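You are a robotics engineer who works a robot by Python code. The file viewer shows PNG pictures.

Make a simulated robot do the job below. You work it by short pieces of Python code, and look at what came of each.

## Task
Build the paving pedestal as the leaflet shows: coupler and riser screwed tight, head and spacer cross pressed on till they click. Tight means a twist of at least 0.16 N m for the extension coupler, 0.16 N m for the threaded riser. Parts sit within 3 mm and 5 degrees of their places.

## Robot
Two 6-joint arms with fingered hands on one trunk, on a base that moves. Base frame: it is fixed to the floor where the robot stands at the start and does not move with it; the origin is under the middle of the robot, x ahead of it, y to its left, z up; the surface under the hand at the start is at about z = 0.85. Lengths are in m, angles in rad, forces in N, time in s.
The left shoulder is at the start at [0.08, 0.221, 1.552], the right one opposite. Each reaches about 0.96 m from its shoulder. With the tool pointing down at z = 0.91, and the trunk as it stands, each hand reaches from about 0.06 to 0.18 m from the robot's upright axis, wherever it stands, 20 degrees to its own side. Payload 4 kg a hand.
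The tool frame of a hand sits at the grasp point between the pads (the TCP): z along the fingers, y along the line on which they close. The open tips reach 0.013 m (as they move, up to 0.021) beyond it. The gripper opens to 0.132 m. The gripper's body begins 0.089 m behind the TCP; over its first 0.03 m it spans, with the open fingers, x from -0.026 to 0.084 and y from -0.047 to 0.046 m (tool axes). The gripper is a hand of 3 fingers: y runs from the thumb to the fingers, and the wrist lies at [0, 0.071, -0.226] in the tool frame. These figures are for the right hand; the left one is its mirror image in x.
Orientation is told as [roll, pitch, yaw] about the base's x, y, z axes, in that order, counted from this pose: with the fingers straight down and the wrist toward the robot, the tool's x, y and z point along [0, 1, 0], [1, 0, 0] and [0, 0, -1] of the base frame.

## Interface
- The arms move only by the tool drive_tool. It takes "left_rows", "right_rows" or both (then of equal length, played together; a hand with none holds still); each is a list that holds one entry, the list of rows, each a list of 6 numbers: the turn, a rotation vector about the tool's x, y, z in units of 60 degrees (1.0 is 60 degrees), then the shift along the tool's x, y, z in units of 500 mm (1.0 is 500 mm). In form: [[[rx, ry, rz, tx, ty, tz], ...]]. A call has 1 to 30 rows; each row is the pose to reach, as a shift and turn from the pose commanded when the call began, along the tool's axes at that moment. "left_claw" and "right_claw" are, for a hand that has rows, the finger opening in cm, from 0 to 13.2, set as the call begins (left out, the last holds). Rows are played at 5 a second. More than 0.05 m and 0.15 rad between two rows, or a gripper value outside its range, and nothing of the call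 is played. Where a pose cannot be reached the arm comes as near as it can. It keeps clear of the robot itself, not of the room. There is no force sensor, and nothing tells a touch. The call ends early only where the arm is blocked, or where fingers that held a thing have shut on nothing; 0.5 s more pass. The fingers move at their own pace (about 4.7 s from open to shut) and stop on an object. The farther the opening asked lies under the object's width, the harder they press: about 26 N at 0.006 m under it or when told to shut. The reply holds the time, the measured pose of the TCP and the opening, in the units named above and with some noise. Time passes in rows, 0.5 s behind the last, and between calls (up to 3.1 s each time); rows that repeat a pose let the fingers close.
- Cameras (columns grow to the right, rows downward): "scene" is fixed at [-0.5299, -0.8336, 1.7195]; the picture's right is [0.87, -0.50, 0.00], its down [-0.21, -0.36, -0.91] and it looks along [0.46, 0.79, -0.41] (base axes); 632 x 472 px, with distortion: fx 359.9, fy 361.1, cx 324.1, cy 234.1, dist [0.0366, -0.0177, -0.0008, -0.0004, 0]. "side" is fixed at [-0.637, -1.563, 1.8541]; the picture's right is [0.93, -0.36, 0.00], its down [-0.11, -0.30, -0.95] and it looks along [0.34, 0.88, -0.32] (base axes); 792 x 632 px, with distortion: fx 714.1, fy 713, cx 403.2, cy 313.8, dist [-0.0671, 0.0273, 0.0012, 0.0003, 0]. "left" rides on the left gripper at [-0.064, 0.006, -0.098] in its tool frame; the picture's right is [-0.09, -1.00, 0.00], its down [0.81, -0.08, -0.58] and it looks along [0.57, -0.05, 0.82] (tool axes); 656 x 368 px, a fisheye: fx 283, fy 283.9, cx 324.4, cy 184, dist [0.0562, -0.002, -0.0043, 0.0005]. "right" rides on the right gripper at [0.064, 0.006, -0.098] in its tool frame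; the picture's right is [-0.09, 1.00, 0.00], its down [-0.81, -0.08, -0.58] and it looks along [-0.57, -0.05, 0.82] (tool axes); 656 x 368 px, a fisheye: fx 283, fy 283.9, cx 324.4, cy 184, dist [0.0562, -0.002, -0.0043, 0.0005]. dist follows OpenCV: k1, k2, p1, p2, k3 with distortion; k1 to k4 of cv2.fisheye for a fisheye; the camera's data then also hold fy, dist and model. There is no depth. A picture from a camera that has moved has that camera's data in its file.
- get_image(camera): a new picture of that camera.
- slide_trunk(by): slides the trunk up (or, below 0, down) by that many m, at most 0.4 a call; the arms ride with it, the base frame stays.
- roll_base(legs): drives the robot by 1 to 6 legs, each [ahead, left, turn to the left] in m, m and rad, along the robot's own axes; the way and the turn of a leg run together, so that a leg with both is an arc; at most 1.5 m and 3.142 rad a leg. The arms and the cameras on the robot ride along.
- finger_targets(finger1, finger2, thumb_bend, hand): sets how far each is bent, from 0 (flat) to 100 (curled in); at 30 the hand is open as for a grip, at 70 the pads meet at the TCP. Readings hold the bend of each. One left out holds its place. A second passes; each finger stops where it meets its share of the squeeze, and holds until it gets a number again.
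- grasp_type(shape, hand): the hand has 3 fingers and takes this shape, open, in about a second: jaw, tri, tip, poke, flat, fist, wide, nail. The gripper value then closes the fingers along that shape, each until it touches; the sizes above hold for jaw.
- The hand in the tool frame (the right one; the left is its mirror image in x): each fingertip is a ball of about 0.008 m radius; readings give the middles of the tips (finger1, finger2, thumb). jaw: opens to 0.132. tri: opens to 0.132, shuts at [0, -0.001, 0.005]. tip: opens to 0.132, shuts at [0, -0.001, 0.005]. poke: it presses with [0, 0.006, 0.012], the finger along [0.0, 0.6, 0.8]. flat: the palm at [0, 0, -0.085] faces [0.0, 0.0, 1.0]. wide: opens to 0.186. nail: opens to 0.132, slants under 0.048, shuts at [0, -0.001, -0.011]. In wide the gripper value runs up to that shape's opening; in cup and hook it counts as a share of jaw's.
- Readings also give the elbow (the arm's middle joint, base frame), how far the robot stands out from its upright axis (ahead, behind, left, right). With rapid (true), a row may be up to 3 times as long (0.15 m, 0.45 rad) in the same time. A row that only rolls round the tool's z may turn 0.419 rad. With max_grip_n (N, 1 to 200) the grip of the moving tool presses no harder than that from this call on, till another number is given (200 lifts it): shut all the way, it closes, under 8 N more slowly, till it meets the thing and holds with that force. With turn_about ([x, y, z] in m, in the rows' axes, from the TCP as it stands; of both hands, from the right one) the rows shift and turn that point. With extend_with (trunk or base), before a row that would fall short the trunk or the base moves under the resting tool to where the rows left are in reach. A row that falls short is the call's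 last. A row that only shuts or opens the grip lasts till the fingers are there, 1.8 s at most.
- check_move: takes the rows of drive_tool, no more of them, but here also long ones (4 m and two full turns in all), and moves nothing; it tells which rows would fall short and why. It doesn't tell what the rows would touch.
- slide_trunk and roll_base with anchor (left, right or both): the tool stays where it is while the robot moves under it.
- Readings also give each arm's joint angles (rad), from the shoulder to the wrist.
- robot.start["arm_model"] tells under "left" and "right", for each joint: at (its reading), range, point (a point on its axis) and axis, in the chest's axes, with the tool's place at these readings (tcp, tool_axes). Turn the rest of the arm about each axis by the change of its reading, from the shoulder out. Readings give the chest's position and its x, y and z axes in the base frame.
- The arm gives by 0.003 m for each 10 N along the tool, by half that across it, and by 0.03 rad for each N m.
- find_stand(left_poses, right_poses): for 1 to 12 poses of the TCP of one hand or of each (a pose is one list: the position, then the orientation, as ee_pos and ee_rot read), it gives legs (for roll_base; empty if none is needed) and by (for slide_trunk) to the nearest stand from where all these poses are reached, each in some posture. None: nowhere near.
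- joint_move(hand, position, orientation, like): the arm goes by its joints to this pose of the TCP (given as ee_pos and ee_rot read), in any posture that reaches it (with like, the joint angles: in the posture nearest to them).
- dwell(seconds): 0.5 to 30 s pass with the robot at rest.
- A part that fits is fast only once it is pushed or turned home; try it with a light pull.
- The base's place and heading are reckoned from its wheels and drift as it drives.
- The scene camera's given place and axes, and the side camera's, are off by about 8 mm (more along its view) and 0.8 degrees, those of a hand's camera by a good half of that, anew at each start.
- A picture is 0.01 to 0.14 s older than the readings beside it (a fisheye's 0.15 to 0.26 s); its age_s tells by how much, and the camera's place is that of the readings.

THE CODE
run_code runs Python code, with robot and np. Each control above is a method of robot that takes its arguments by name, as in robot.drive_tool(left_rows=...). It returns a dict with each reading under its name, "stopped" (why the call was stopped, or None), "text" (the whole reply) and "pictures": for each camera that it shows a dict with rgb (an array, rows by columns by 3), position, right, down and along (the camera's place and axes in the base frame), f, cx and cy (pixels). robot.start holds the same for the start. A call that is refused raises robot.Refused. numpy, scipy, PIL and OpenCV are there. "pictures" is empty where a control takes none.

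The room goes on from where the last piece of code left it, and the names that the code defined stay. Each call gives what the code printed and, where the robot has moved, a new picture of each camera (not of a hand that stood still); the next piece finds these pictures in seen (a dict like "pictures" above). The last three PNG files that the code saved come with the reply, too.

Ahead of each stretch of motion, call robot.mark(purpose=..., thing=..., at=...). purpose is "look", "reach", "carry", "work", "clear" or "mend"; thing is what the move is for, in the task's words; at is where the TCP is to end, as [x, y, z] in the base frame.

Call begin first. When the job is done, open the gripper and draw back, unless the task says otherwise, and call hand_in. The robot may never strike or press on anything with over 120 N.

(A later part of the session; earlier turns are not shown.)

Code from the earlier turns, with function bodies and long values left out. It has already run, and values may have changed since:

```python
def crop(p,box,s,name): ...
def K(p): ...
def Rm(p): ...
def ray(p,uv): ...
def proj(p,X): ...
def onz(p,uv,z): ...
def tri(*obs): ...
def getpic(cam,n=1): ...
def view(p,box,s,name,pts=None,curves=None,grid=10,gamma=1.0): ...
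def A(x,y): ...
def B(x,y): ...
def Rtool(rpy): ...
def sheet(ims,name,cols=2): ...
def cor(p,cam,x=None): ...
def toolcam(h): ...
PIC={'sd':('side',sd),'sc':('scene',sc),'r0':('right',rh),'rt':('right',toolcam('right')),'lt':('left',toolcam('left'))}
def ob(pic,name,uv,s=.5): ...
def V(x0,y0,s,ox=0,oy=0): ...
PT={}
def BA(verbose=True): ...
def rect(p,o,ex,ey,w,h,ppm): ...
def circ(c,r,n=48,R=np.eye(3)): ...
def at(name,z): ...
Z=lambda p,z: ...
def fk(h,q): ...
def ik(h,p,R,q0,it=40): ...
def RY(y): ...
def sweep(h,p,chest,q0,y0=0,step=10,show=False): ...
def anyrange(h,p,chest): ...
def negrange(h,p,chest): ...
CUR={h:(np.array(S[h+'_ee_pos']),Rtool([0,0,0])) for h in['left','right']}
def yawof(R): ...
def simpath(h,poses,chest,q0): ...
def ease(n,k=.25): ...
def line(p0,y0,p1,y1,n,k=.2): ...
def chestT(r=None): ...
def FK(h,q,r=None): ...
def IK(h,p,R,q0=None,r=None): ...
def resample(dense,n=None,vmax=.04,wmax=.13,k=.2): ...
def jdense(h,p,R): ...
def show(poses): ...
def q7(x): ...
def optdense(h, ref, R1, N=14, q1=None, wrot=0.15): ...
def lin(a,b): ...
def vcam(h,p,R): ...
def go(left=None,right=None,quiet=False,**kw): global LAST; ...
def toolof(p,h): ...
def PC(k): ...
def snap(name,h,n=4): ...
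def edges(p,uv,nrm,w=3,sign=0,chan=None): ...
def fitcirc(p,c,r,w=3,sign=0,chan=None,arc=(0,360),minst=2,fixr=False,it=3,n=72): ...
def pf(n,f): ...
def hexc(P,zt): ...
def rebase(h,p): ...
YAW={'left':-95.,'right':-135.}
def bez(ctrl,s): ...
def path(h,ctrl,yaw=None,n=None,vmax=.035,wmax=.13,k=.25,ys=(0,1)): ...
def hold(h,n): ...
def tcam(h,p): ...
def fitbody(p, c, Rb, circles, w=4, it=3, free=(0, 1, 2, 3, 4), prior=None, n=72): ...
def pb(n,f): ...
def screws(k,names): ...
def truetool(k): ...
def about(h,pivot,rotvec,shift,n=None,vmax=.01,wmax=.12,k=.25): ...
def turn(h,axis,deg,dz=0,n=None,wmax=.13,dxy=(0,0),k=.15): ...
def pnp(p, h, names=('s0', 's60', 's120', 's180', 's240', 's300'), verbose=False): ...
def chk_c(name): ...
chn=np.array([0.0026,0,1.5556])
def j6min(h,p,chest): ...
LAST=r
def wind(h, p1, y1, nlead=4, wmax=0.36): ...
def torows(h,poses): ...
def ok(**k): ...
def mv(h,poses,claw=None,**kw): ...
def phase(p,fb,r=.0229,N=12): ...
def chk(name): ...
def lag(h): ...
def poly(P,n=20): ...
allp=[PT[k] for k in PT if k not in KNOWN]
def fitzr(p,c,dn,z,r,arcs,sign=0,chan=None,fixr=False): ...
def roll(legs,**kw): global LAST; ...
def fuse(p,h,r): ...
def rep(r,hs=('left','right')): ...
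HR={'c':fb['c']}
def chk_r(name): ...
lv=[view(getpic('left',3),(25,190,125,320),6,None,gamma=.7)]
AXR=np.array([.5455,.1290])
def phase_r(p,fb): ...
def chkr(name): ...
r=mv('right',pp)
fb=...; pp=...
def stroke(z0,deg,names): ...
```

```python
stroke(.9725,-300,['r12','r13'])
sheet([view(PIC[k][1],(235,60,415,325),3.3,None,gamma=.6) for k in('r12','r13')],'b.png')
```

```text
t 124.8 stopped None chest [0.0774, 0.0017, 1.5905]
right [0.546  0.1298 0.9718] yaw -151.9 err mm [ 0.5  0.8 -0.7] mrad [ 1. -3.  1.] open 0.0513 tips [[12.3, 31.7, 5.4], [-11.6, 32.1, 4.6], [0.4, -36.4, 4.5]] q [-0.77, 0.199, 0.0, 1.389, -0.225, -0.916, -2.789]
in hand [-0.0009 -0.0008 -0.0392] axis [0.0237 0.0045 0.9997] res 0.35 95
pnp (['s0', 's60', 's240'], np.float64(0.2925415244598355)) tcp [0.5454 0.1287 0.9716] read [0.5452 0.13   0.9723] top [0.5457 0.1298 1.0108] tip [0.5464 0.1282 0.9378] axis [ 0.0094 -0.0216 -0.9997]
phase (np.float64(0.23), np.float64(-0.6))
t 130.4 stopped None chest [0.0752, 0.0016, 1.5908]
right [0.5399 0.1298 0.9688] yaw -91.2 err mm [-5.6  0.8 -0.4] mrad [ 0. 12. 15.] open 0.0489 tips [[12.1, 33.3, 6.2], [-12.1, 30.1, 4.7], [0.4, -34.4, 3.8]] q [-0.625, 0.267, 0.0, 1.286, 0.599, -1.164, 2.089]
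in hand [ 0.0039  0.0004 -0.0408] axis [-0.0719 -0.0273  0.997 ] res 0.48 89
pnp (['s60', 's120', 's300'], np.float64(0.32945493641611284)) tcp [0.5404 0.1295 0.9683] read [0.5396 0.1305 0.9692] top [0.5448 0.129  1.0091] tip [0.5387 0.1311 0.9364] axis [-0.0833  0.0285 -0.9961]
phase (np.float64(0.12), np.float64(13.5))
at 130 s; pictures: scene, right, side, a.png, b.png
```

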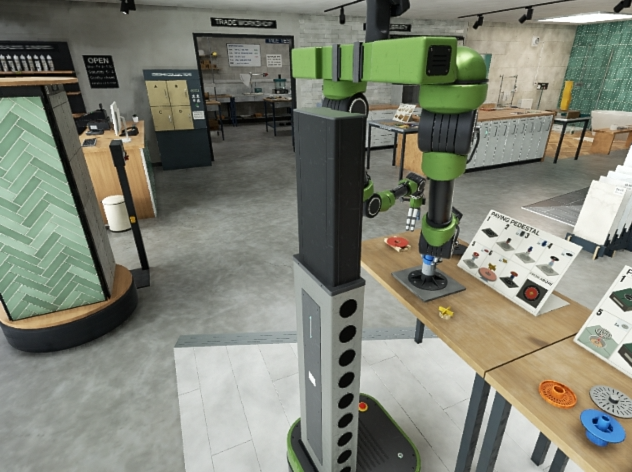

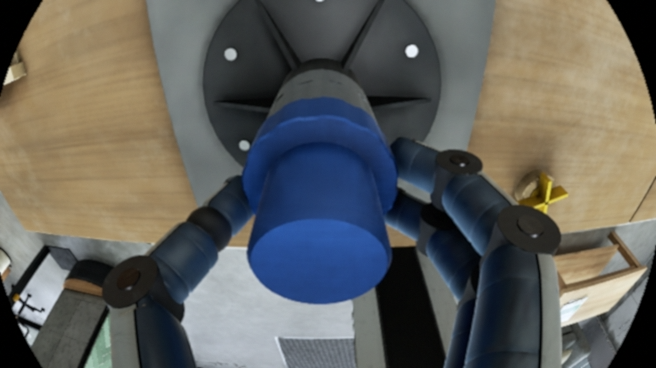

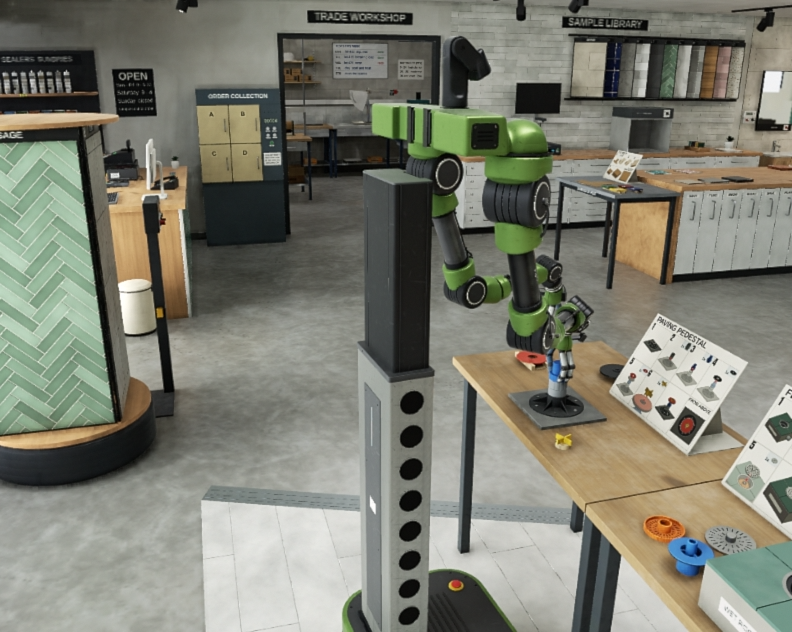

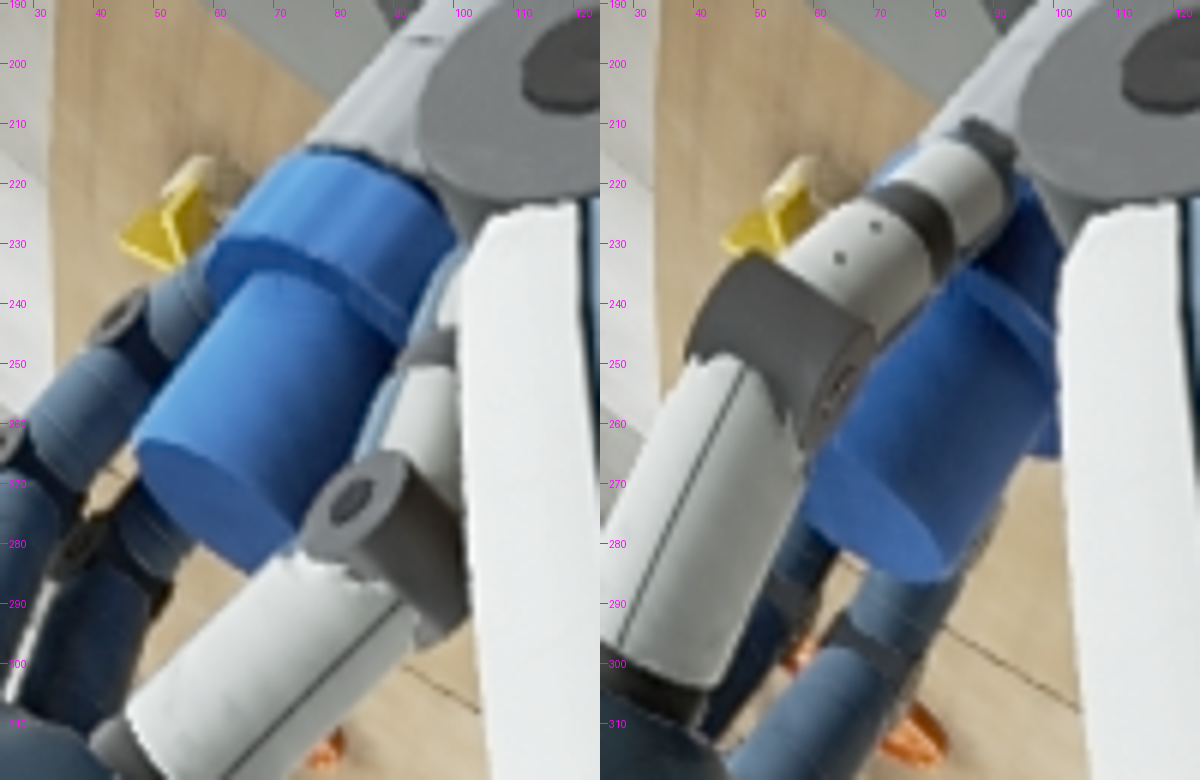

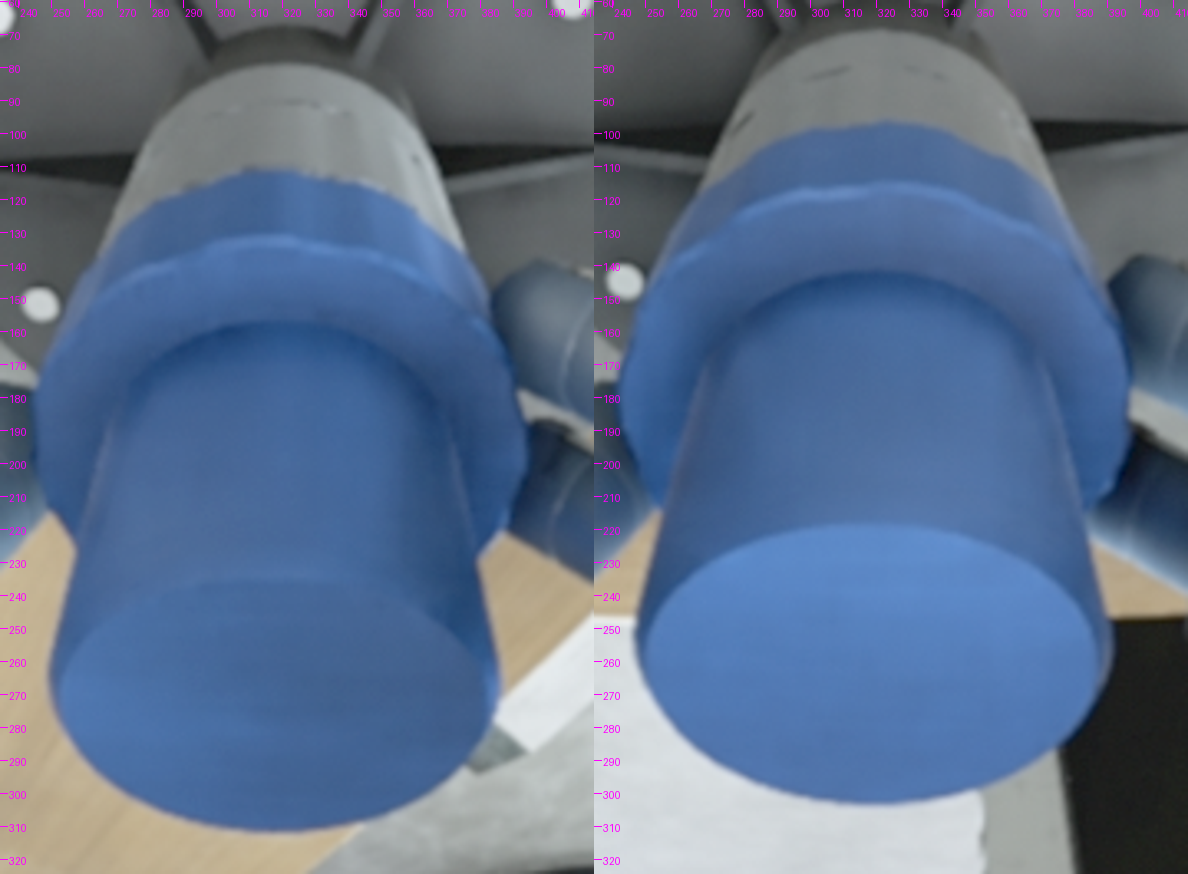

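```python
robot.mark(purpose='clear',thing='threaded riser',at=[.5455,.129,.969])
mv('right',hold('right',1),claw=7.6)
HR['c']=np.array([0,-.001,-.039]); fb=chkr('r14')
l21=snap('l21','left'); L=PC('l21')
for n,xy in dict(slab_fr=(498,347),slab_fl=(184,110)).items(): print(n,proj(L,PT[n]))
fh=fitcirc(L,Z(PT['head'],.877),.059,sign=1,w=4,arc=(-130,60)); pf('head',fh); pf('red',fitcirc(L,PT['red'],.059,sign=-1,chan=[1,-1,0],w=6,arc=(-140,-10),fixr=True))
for k in('l1','l4','l19'): pf(k,fitcirc(PC(k),Z(PT['head'],.877),.059,sign=1,w=4,arc=(-100,90)))
hc=fh['c']
sheet([view(L,(345,205,455,290),6,None,gamma=.6,pts=fh['e']),view(PC('l4'),(290,295,400,368),6,None,gamma=.6,curves=[proj(PC('l4'),circ(Z(PT['head'],z),r)) for z,r in((.877,.059),(.869,.059))]),view(L,(25,190,125,290),5,None,gamma=.7),view(L,(80,40,260,190),3.5,None,pts=proj(L,allp))],'a.png')
locs={'left':{'head':(.878,.263,.878),'top':(.546,.129,1.055),'top2':(.546,.129,1.01),'red':(.673,.48,.874)},'right':{'top':(.546,.129,1.07),'top2':(.546,.129,1.03),'cross':(.435,-.079,.875),'crossh':(.435,-.079,.96)}}
for dx,dy,dz in[(.16,0,-.12),(.18,0,-.09),(.2,0,-.06),(.2,.05,-.06),(.23,.05,-.02),(.27,.05,.035),(.28,.1,.035)]:
    chest=chn+[dx,dy,dz]; print(dx,dy,dz,[(h,{k:negrange(h,p,chest) for k,p in locs[h].items()}) for h in locs],ik('left',np.array(locs['left']['head'])-chest,RY(-160),[0,1,0,.8,0,-1,-2.6])[0].round(2),ik('left',np.array(locs['left']['top'])-chest,RY(-160),[0,0,0,1.8,0,-1,-2.6])[0].round(2))
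```

```text
t 131.7 stopped None chest [0.0753, 0.0015, 1.5908]
right [0.5439 0.1291 0.9668] yaw -92.0 err mm [-1.6  0.1 -2.4] mrad [-1.  3.  1.] open 0.0767 tips [[12.7, 45.8, 6.1], [-11.7, 45.8, 5.2], [-0.7, -48.1, 4.5]] q [-0.625, 0.265, 0.0, 1.286, 0.59, -1.154, 2.098]
in hand [ 0.001  -0.001  -0.0397] axis [0.0232 0.0039 0.9997] res 0.33 100
pnp (['s60', 's120', 's240', 's300'], np.float64(0.2549238090926451)) tcp [0.5441 0.1285 0.9678] read [0.5431 0.129  0.9681] top [0.5453 0.1295 1.0074] tip [0.5467 0.1291 0.9344] axis [ 0.0197 -0.006  -0.9998]
phase (np.float64(0.22), np.float64(-13.7))
slab_fr [[250.4054 174.4567]]
slab_fl [[92.9213 54.991 ]]
head [0.8765 0.2638 0.877 ] r 0.0588 res 0.10 38
red [0.6721 0.4796 0.871 ] r 0.0590 res 0.10 26
l1 [0.875  0.2638 0.877 ] r 0.0590 res 0.08 38
l4 [0.8744 0.261  0.877 ] r 0.0595 res 0.16 38
l19 [0.8763 0.2646 0.877 ] r 0.0592 res 0.11 38
0.16 0 -0.12 [('left', {'head': (-170, -90), 'top': (-185, -140), 'top2': (-185, -125), 'red': (-140, -30)}), ('right', {'top': (-120, -60), 'top2': (-120, -55), 'cross': (-135, -45), 'crossh': (-135, -65)})] [ 0.04  0.56  0.    1.03 -0.25 -0.93 -2.75] [-0.44 -0.08  0.    2.48 -0.49 -1.83 -2.62]
0.18 0 -0.09 [('left', {'head': (-170, -90), 'top': (-185, -130), 'top2': (-190, -120), 'red': (-140, -25)}), ('right', {'top': (-120, -55), 'top2': (-120, -45), 'cross': (-135, -40), 'crossh': (-135, -55)})] [ 0.04  0.5   0.    1.04 -0.26 -0.88 -2.73] [-0.47 -0.2   0.    2.47 -0.49 -1.74 -2.54]
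0.2 0 -0.06 [('left', {'head': (-170, -85), 'top': (-190, -125), 'top2': (-190, -115), 'red': (-140, -15)}), ('right', {'top': (-115, -50), 'top2': (-115, -40), 'cross': (-130, -25), 'crossh': (-130, -45)})] [ 0.04  0.45  0.    1.03 -0.27 -0.83 -2.71] [-0.51 -0.3   0.    2.46 -0.51 -1.65 -2.45]
0.2 0.05 -0.06 [('left', {'head': (-175, -90), 'top': (-200, -135), 'top2': (-200, -125), 'red': (-145, -25)}), ('right', {'top': (-120, -55), 'top2': (-120, -50), 'cross': (-145, -40), 'crossh': (-145, -60)})] [-0.06  0.45  0.    1.03 -0.34 -0.85 -2.6 ] [-0.68 -0.22  0.    2.39 -0.59 -1.73 -2.34]
0.23 0.05 -0.02 [('left', {'head': (-175, -90), 'top': (-200, -130), 'top2': (-200, -120), 'red': (-145, -10)}), ('right', {'top': (-120, -45), 'top2': (-120, -40), 'cross': (-140, -20), 'crossh': (-140, -45)})] [-0.06  0.38  0.    1.02 -0.37 -0.78 -2.55] [-0.76 -0.34  0.    2.36 -0.61 -1.65 -2.2 ]
0.27 0.05 0.035 [('left', {'head': (-175, -95), 'top': (-210, -125), 'top2': (-210, -115), 'red': (-140, 205)}), ('right', {'top': (-115, -30), 'top2': (-115, -25), 'cross': (-130, 225), 'crossh': (-130, -20)})] [-0.06  0.31  0.    0.96 -0.43 -0.66 -2.47] [-0.89 -0.46  0.    2.27 -0.65 -1.56 -1.98]
0.28 0.1 0.035 [('left', {'head': (-180, -90), 'top': (-215, -135), 'top2': (-220, -125), 'red': (-145, 200)}), ('right', {'top': (-120, -35), 'top2': (-120, -30), 'cross': (-145, 205), 'crossh': (-145, -35)})] [-0.17  0.29  0.    0.98 -0.51 -0.71 -2.32] [-1.05 -0.35  0.    2.2  -0.69 -1.68 -1.88]
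at 132 s; pictures: scene, right, side, a.png
```

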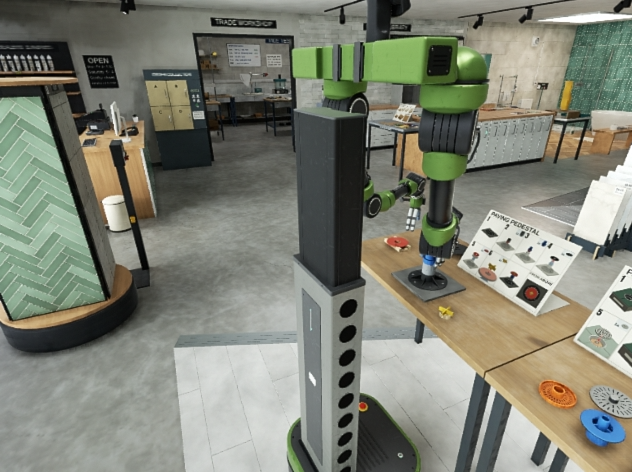

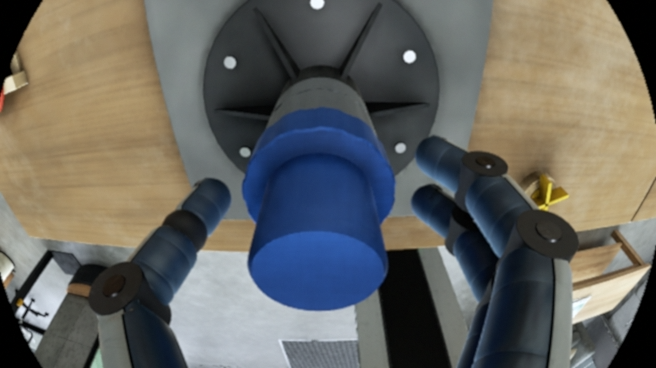

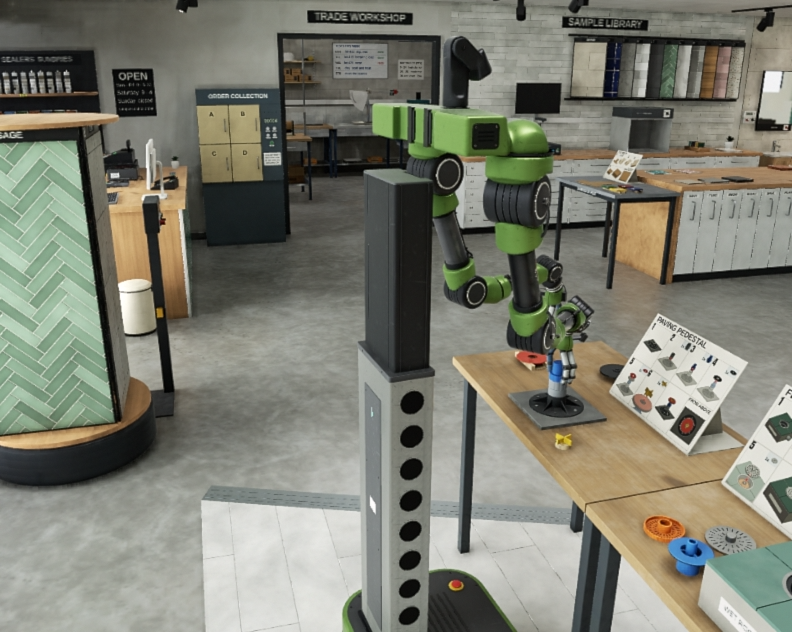

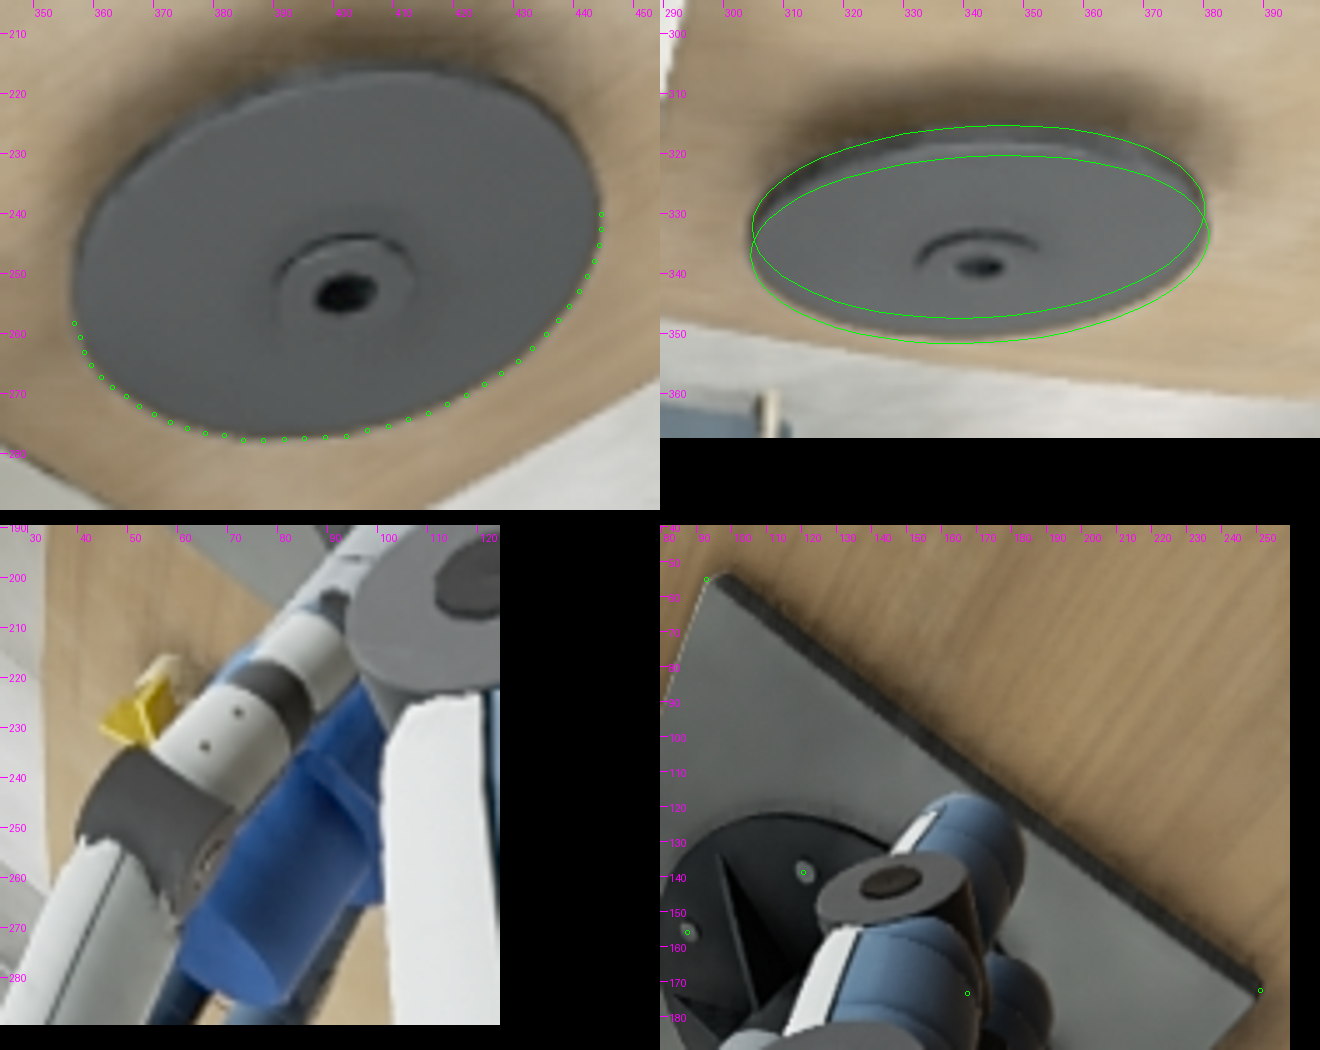

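```python
def test(st,Ls,Rs):
    off=np.array(st)-[.072,0,.035]
    Lp=[(np.array(p)-off,RY(y)) for p,y in Ls]; Rp=[(np.array(p)-off,RY(y)) for p,y in Rs]
    t=robot.check_move(left_rows=[torows('left',Lp)],right_rows=[torows('right',Rp)])['text']; print(st,[l for l in t.split('\n') if 'fingertips' not in l])
cr=PT['cross']
Rr=PC('r0'); a=V(60,0,6); E=onz(Rr,[a(271,410),a(433,468),a(410,657),a(254,597)],cr[2]); print(E-cr,np.degrees(np.arctan2(*(E[0]-E[2])[1::-1])),np.degrees(np.arctan2(*(E[1]-E[3])[1::-1])))
park=((.47,-.14,1.0),-115)
Ls=[((.876,.264,.95),-160),((.876,.264,.875),-160),((.546,.129,1.055),-160),((.546,.129,1.01),-160),((.673,.48,.875),-96),((.546,.129,1.05),-150),((.55,.4,1.05),-140),((.55,.4,1.05),-140),((.55,.4,1.05),-140)]
Rs=[park]*6+[((.435,-.079,.875),-115),((.546,.129,1.06),-96),((.546,.129,1.02),-96)]
for st in[(.14,0,-.14),(.16,0,-.11),(.18,0,-.08),(.2,0,-.05),(.26,.02,.035)]: test(st,Ls,Rs)
for p,y in[((.47,-.14,1.0),-115),((.47,-.14,1.05),-130),((.5,-.14,1.06),-140),((.47,-.10,1.03),-130)]:
    c=vcam('right',p,RY(y)); print(p,y,proj(c,[(.546,.129,.97),(.546,.129,1.01),(.546,.129,1.04),cr]).round().tolist())
```

```text
[[-0.0066  0.0273  0.    ]
 [ 0.0276  0.0071  0.    ]
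 [ 0.0066 -0.0277  0.    ]
 [-0.028  -0.0074  0.    ]] 103.54563035494445 14.551618327725802
(0.14, 0, -0.14) ['every row is in reach']
(0.16, 0, -0.11) ['every row is in reach']
(0.18, 0, -0.08) ['every row is in reach']
(0.2, 0, -0.05) ['every row is in reach']
(0.26, 0.02, 0.035) ["left hand would fall short: row 7, 8, 9 (row 7: the arm would meet the robot's body; short by 0.077 m and 0.052 rad; no clear posture reaches the last pose from here; it does with the base 0.0 m ahead and 0.1 to the left; it does with the tool turned by [0.017, 0.262, 0.0] rad about the base axes; with extend_with the robot looks for a place from which the rows are in reach)"]
(0.47, -0.14, 1.0) -115 [[30.0, 234.0], [5.0, 265.0], [-14.0, 291.0], [283.0, 167.0]]
(0.47, -0.14, 1.05) -130 [[104.0, 249.0], [86.0, 277.0], [72.0, 300.0], [305.0, 147.0]]
(0.5, -0.14, 1.06) -140 [[163.0, 279.0], [151.0, 307.0], [141.0, 330.0], [340.0, 158.0]]
(0.47, -0.1, 1.03) -130 [[102.0, 246.0], [81.0, 278.0], [65.0, 305.0], [334.0, 129.0]]
at 132 s; pictures: scene, side
```

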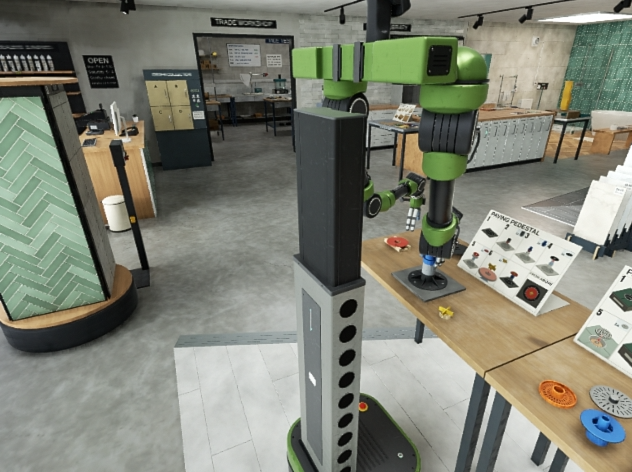

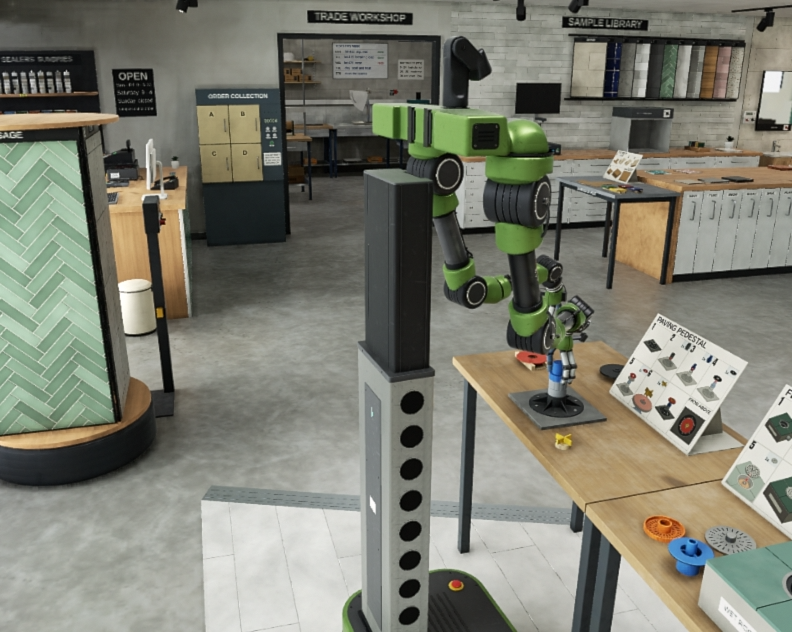

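```python
off=np.array([.128,.012,-.085]); hc=np.array([.876,.2637,.877])
print(ik('right',np.array([.546,.129,1.05])-(np.array(LAST['chest position'])+off),RY(-50.5),[-.9,0,0,1.8,.7,-1.8,1.5]))
rebase('left',l21['tcp'][0])
gr=np.array([.45,-.088,1.0])-off; gl=Z(hc,.935)-off
pr=path('right',[Z(AXR,1.04),Z(AXR,1.085),(.5,.08,1.09),gr],-125,vmax=.035,ys=(.2,1)); pl=path('left',[gl],-160,n=len(pr)); show(pr)
if ok(left=pl,right=pr):
    robot.mark(purpose='reach',thing='head (left hand) and spacer cross (right hand)',at=Z(hc,.935).tolist())
    go(pl,pr,right_claw=6.0); YAW.update(left=-160.,right=-125.)
    l22=snap('l22','left'); pf('head',fitcirc(PC('l22'),hc,.059,sign=1,w=5,arc=(-80,80)))
    LAST=robot.roll_base(legs=[[.128,.012,0]]); print(LAST['stopped'],LAST['robot x, y, heading'])
    if not LAST['stopped']:
        LAST=robot.slide_trunk(by=-.085)
        for h in CUR: rebase(h,CUR[h][0]+off)
        rep(LAST)
```

```text
(array([-0.7384,  0.1826,  0.    ,  1.8984,  0.7557, -1.9273,  1.9526]), np.float64(2.0017797260230723e-06))
[0.545 0.129 0.979] [  0.   0. -92.]
[0.545 0.129 1.   ] [  0.   0. -92.]
[0.543 0.126 1.03 ] [  0.   0. -92.]
[0.53  0.113 1.058] [  0.   0. -98.]
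[0.511 0.093 1.073] [   0.    0. -106.]
[0.487 0.068 1.08 ] [   0.    0. -112.]
[0.463 0.043 1.084] [   0.    0. -116.]
[0.438 0.018 1.086] [   0.    0. -120.]
[ 0.414 -0.007  1.086] [   0.    0. -122.]
[ 0.389 -0.032  1.086] [   0.    0. -123.]
[ 0.365 -0.057  1.086] [   0.    0. -124.]
[ 0.343 -0.078  1.086] [   0.    0. -125.]
[ 0.329 -0.093  1.085] [   0.    0. -125.]
[ 0.322 -0.1    1.085] [   0.    0. -125.]
t 135.6 stopped None chest [0.075, -0.0012, 1.5902]
left [0.7476 0.2518 1.0217] yaw -159.8 err mm [-0.4  0.1  1.7] mrad [-1.  2.  4.] open 0.1308 tips [[-12.3, 74.0, 4.9], [12.5, 74.3, 6.2], [0.7, -75.3, 4.3]] q [0.014, 0.403, 0.0, 1.239, -0.257, -0.99, -2.735]
right [ 0.3213 -0.1021  1.0854] yaw -124.9 err mm [-0.7 -2.1  0.4] mrad [1. 2. 2.] open 0.0592 tips [[11.7, 37.5, 4.9], [-12.0, 37.6, 5.2], [0.2, -39.4, 3.5]] q [-0.457, -0.665, 0.0, 2.459, 0.346, -1.183, 2.604]
head [0.8778 0.2635 0.877 ] r 0.0594 res 0.09 32
None [0.2007, 0.008, -0.002]
t 139.5 stopped None chest [0.2039, 0.0114, 1.5065]
left [0.8767 0.2629 0.9375] yaw -159.9 err mm [ 0.7 -0.8  2.5] mrad [-1.  2.  2.] open 0.1308 tips [[-12.3, 74.0, 4.9], [12.5, 74.3, 6.2], [0.7, -75.3, 4.3]] q [0.014, 0.403, 0.0, 1.244, -0.257, -0.993, -2.737]
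right [ 0.4487 -0.0898  1.0007] yaw -124.9 err mm [-1.3 -1.8  0.7] mrad [1. 2. 2.] open 0.0593 tips [[11.7, 37.5, 4.9], [-12.0, 37.6, 5.2], [0.2, -39.4, 3.5]] q [-0.459, -0.665, 0.0, 2.461, 0.344, -1.183, 2.608]
at 139 s; pictures: scene, right, left, side
```

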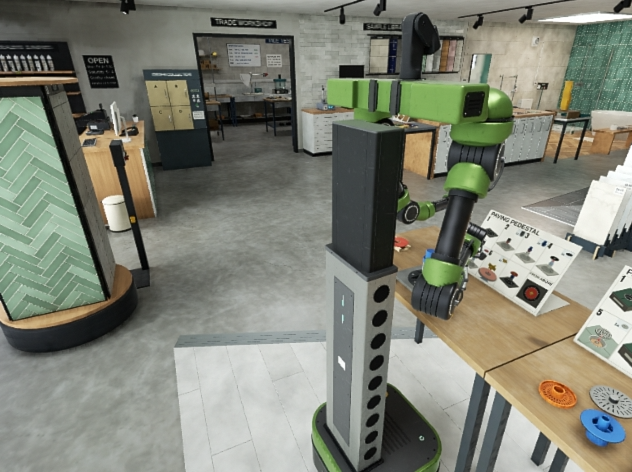

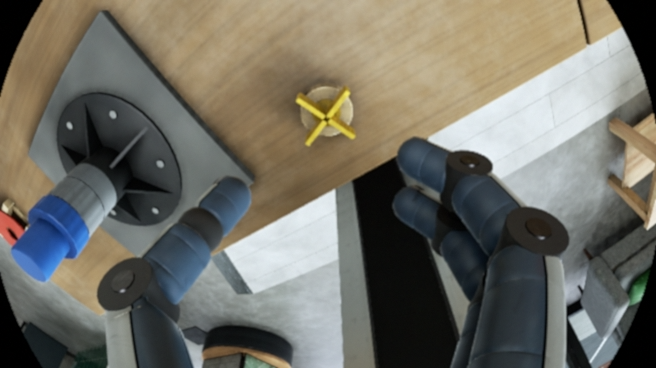

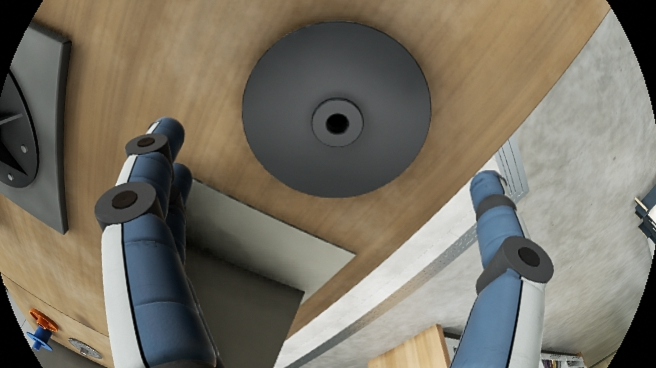

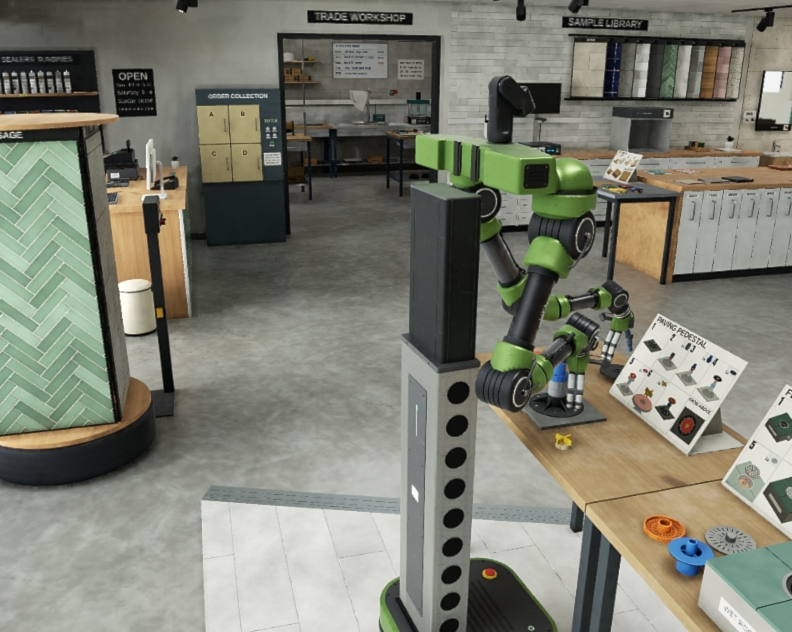

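```python
l23=snap('l23','left'); r15=snap('r15','right'); L=PC('l23')
o=pnp(r15,'right'); print('R',o and (o[0]-r15['tcp'][0],o[2:4])); oR=o
o=pnp(l23,'left'); print('L',o and (o[0]-l23['tcp'][0],o[2:4]))
print('tcp',l23['tcp'][0],CUR['left'][0])
f=fitcirc(L,hc,.059,sign=1,w=8); pf('head',f); pf('boss',fitcirc(L,Z(f['c'],.8795),.0155,w=4)); pf('hole',fitcirc(L,Z(f['c'],.8795),.007,sign=1,w=3))
for z in(.875,.876,.877,.878,.879):
    print(z,[(k,fitcirc(PC(k),Z(hc,z),.059,sign=1,w=5,arc=(-80,80))['c'][:2].round(4).tolist(),round(fitcirc(PC(k),Z(hc,z),.059,sign=1,w=5,arc=(-100,80))['r'],4)) for k in('l1','l19','l21','l22')],round(fitcirc(L,Z(f['c'],z),.059,sign=1,w=4)['r'],4))
view(L,(0,0,460,250),2.8,'a.png',pts=np.r_[f['e'],proj(L,allp)],gamma=.7,grid=20)
q=oR[4]; view(q,(0,70,200,300),5,'b.png',pts=proj(q,allp),gamma=.7,curves=[proj(q,circ([.5456,.1294,z],r)) for z,r in((1.0075,.0192),(.9716,.0289))])
```

```text
R (array([ 0.0005, -0.0007,  0.0002]), (['s0', 's180', 's240', 's300'], np.float64(0.5611298451302673)))
L None
tcp [0.8772 0.2622 0.9377] [0.876  0.2637 0.935 ]
head [0.8803 0.2635 0.877 ] r 0.0582 res 0.13 71
boss [0.8805 0.263  0.8795] r 0.0148 res 0.13 72
hole [0.8805 0.2628 0.8795] r 0.0068 res 0.12 72
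0.875 [('l1', [0.8789, 0.2627], np.float64(0.0595)), ('l19', [0.879, 0.2632], np.float64(0.0595)), ('l21', [0.8781, 0.2628], np.float64(0.0595)), ('l22', [0.8792, 0.2631], np.float64(0.06))] 0.059
0.876 [('l1', [0.877, 0.2632], np.float64(0.0592)), ('l19', [0.8776, 0.2638], np.float64(0.0593)), ('l21', [0.8771, 0.2634], np.float64(0.0593)), ('l22', [0.8785, 0.2633], np.float64(0.0597))] 0.0586
0.877 [('l1', [0.8751, 0.2638], np.float64(0.059)), ('l19', [0.8763, 0.2645], np.float64(0.0591)), ('l21', [0.8761, 0.2641], np.float64(0.059)), ('l22', [0.8778, 0.2635], np.float64(0.0595))] 0.0582
0.878 [('l1', [0.8731, 0.2643], np.float64(0.0587)), ('l19', [0.875, 0.2651], np.float64(0.0588)), ('l21', [0.8751, 0.2647], np.float64(0.0588)), ('l22', [0.8772, 0.2637], np.float64(0.0592))] 0.0579
0.879 [('l1', [0.8712, 0.2648], np.float64(0.0585)), ('l19', [0.8737, 0.2658], np.float64(0.0586)), ('l21', [0.874, 0.2653], np.float64(0.0585)), ('l22', [0.8765, 0.2639], np.float64(0.059))] 0.0575
at 139 s; pictures: a.png, b.png
```

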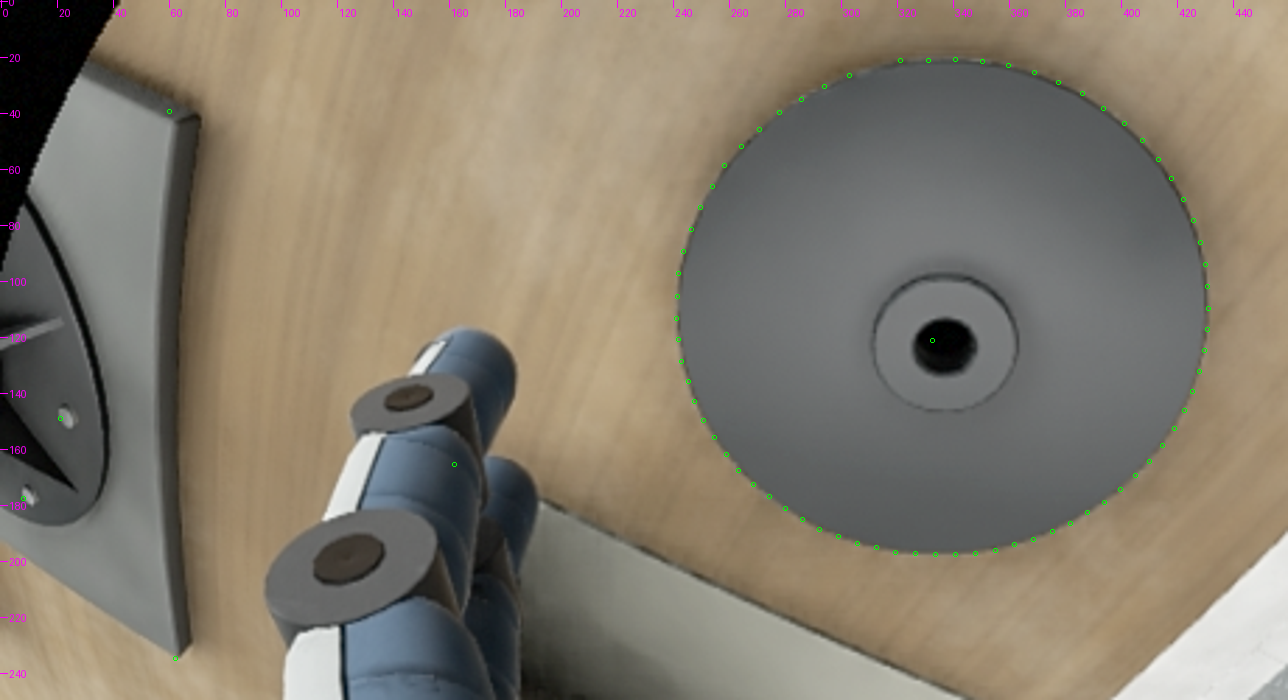

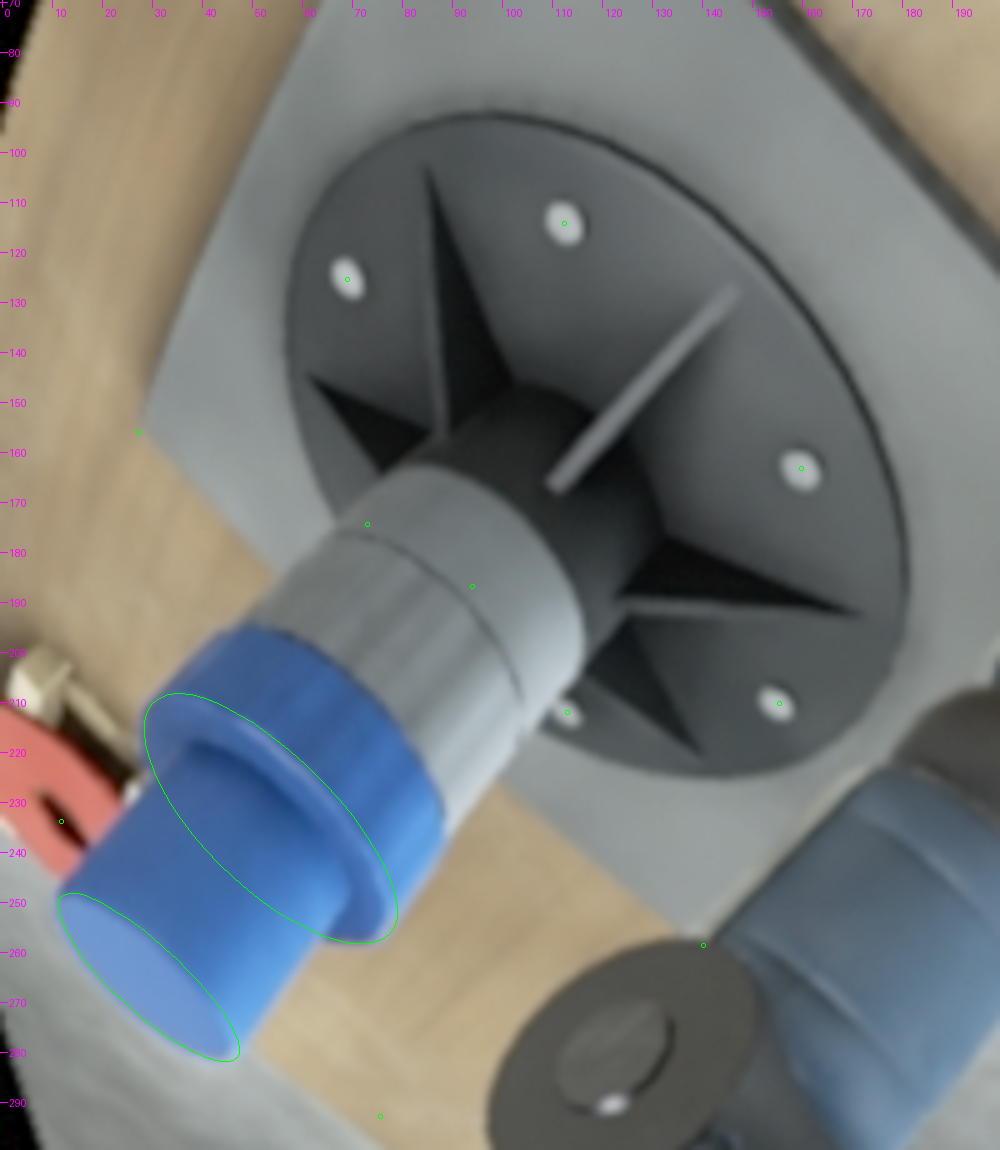

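```python
rebase('left',l23['tcp'][0]-[0,0,.0005]); f=fitcirc(L,Z(f['c'],.8745),.059,sign=1,w=4); pf('head',f); hc=f['c']; g=Z(hc,.8752)
pp=path('left',[Z(hc,.92),Z(hc,.9),g],vmax=.014)
if ok(left=pp):
    robot.mark(purpose='reach',thing='head',at=g.tolist()); mv('left',pp)
    l24=snap('l24','left'); L=PC('l24')
    for z in(.873,.874,.875,.876,.877):
        a=fitcirc(PC('l23'),Z(hc,z),.059,sign=1,w=4); c=fitcirc(L,Z(hc,z),a['r'],sign=1,w=8,arc=[(50,170),(-130,-10)]); print(z,a['c'],round(a['r'],4),c['c'],round(c['r'],4),c['res'])
    print(l24['tcp'][0])
    view(getpic('side',6),(585,335,645,390),16,'a.png',gamma=.7)
```

```text
head [0.8808 0.2627 0.8745] r 0.0592 res 0.12 71
t 141.1 stopped None chest [0.2037, 0.0115, 1.5066]
left [0.8785 0.2635 0.8739] yaw -159.8 err mm [-2.3  0.8 -1.3] mrad [-1.  2.  4.] open 0.1308 tips [[-12.3, 74.0, 4.9], [12.5, 74.3, 6.2], [0.7, -75.3, 4.3]] q [0.014, 0.443, 0.0, 0.997, -0.302, -0.794, -2.663]
0.873 [0.8812 0.2621 0.873 ] 0.0597 [0.8789 0.263  0.873 ] 0.0585 0.17086235481551337
0.874 [0.881  0.2625 0.874 ] 0.0593 [0.8786 0.2636 0.874 ] 0.0579 0.17119096842365272
0.875 [0.8807 0.2628 0.875 ] 0.059 [0.8782 0.2642 0.875 ] 0.0573 0.17162481792394463
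0.876 [0.8805 0.2632 0.876 ] 0.0586 [0.8779 0.2647 0.876 ] 0.0567 0.1715992821460782
0.877 [0.8803 0.2635 0.877 ] 0.0582 [0.8776 0.2653 0.877 ] 0.0561 0.17144835783516915
[0.8791 0.2628 0.8745]
at 141 s; pictures: scene, left, side, a.png
```

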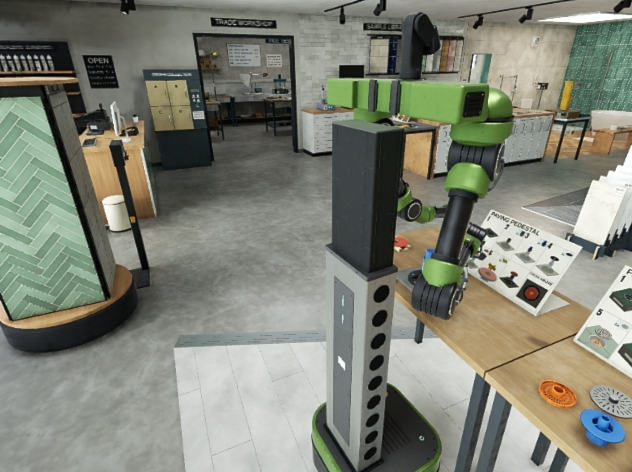

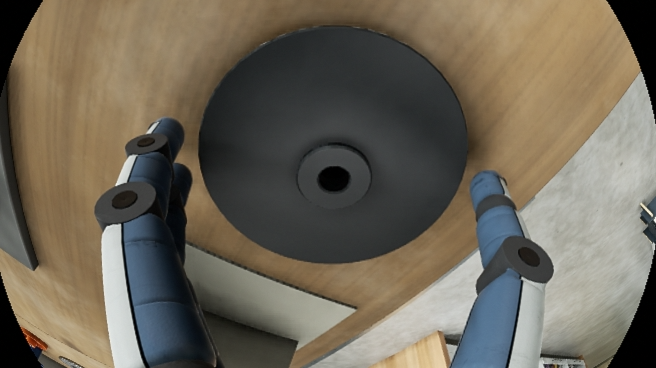

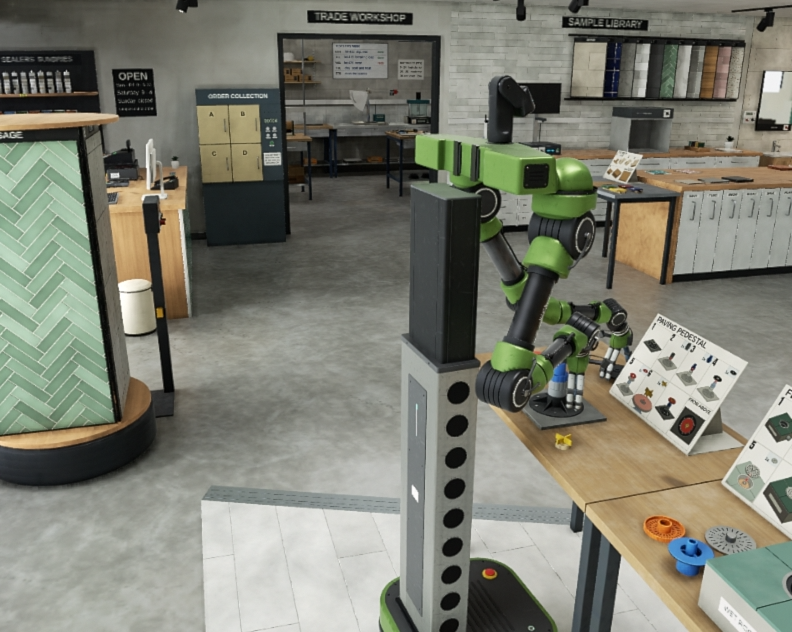

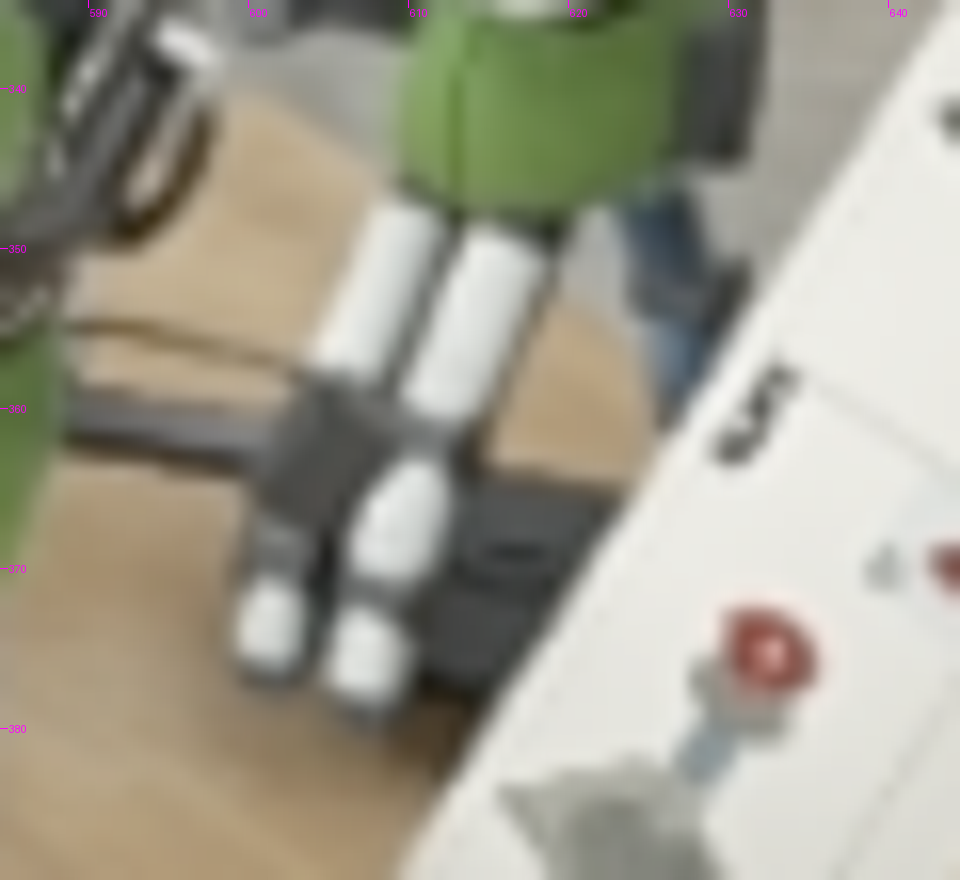

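```python
g=CUR['left'][0]-[0,0,.0015]
mv('left',[(g,CUR['left'][1])]*4,claw=10.5,max_grip_n=25)
l25=snap('l25','left')
HCc=[(0,.0588,[(-70,70),(115,245)],1,None),(-.0025,.0068,[(0,360)],1,None)]
for k in('l24','l25'): fb=fitbody(tcam('left',PIC[k][1]),[0,0,.001],np.eye(3),HCc,w=7); pb(k,fb)
top=np.array([.5456,.1294,1.0075])
g=np.array([.585,.215,1.05])
pp=path('left',[Z(hc,.95),Z(hc,.99)+[-.04,.015,0],(.70,.29,1.05),g],-160,vmax=.035); show(pp)
if .11<LAST['left_opening']<.122 and abs(fb['ax'][2])>.997 and ok(left=pp):
    robot.mark(purpose='carry',thing='head',at=Z(top,1.02).tolist()); mv('left',pp)
    l26=snap('l26','left'); fb=fitbody(tcam('left',l26),fb['c'],np.eye(3),[(0,.0588,[(115,245)],1,None),HCc[1]],w=4); pb('l26',fb)
    L=PC('l26'); view(L,(0,0,656,368),2,'a.png',pts=np.r_[fb['e'],proj(L,allp)],gamma=.7,grid=50,curves=[proj(L,circ(top,.0192))])
```

```text
t 142.1 stopped None chest [0.2029, 0.0112, 1.5055]
left [0.8789 0.2641 0.8734] yaw -159.9 err mm [-1.9  1.4 -0.3] mrad [-1.  4.  2.] open 0.12 tips [[-11.7, 65.7, 7.1], [12.5, 66.4, 6.8], [0.3, -63.7, 5.8]] q [0.016, 0.445, 0.0, 0.991, -0.302, -0.791, -2.663]
l24 [0.0001 0.0004 0.0015] axis [-0.0155 -0.0063  0.9999] res 0.45 126
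l25 [ 0.      0.0019 -0.0033] axis [-0.025  -0.0058  0.9997] res 0.55 126
[0.881 0.263 0.884] [   0.    0. -160.]
[0.878 0.264 0.903] [   0.    0. -160.]
[0.868 0.266 0.93 ] [   0.    0. -160.]
[0.848 0.269 0.957] [   0.    0. -160.]
[0.822 0.271 0.979] [   0.    0. -160.]
[0.794 0.272 0.996] [   0.    0. -160.]
[0.763 0.271 1.011] [   0.    0. -160.]
[0.732 0.267 1.023] [   0.    0. -160.]
[0.7   0.262 1.033] [   0.    0. -160.]
[0.668 0.253 1.04 ] [   0.    0. -160.]
[0.637 0.242 1.046] [   0.    0. -160.]
[0.61  0.23  1.049] [   0.    0. -160.]
[0.593 0.22  1.05 ] [   0.    0. -160.]
[0.585 0.215 1.05 ] [   0.    0. -160.]
t 145.9 stopped None chest [0.2009, 0.0097, 1.5059]
left [0.5836 0.2143 1.0501] yaw -159.9 err mm [-1.4 -0.7  0.1] mrad [-1.  2.  2.] open 0.1192 tips [[-12.3, 65.1, 5.9], [12.1, 65.6, 7.3], [-0.8, -62.7, 5.9]] q [-0.173, -0.304, 0.0, 2.402, -0.328, -1.477, -2.69]
l26 [-0.0001  0.0015 -0.0029] axis [-0.0003  0.0024  1.    ] res 0.34 91
at 146 s; pictures: scene, left, side, a.png
```

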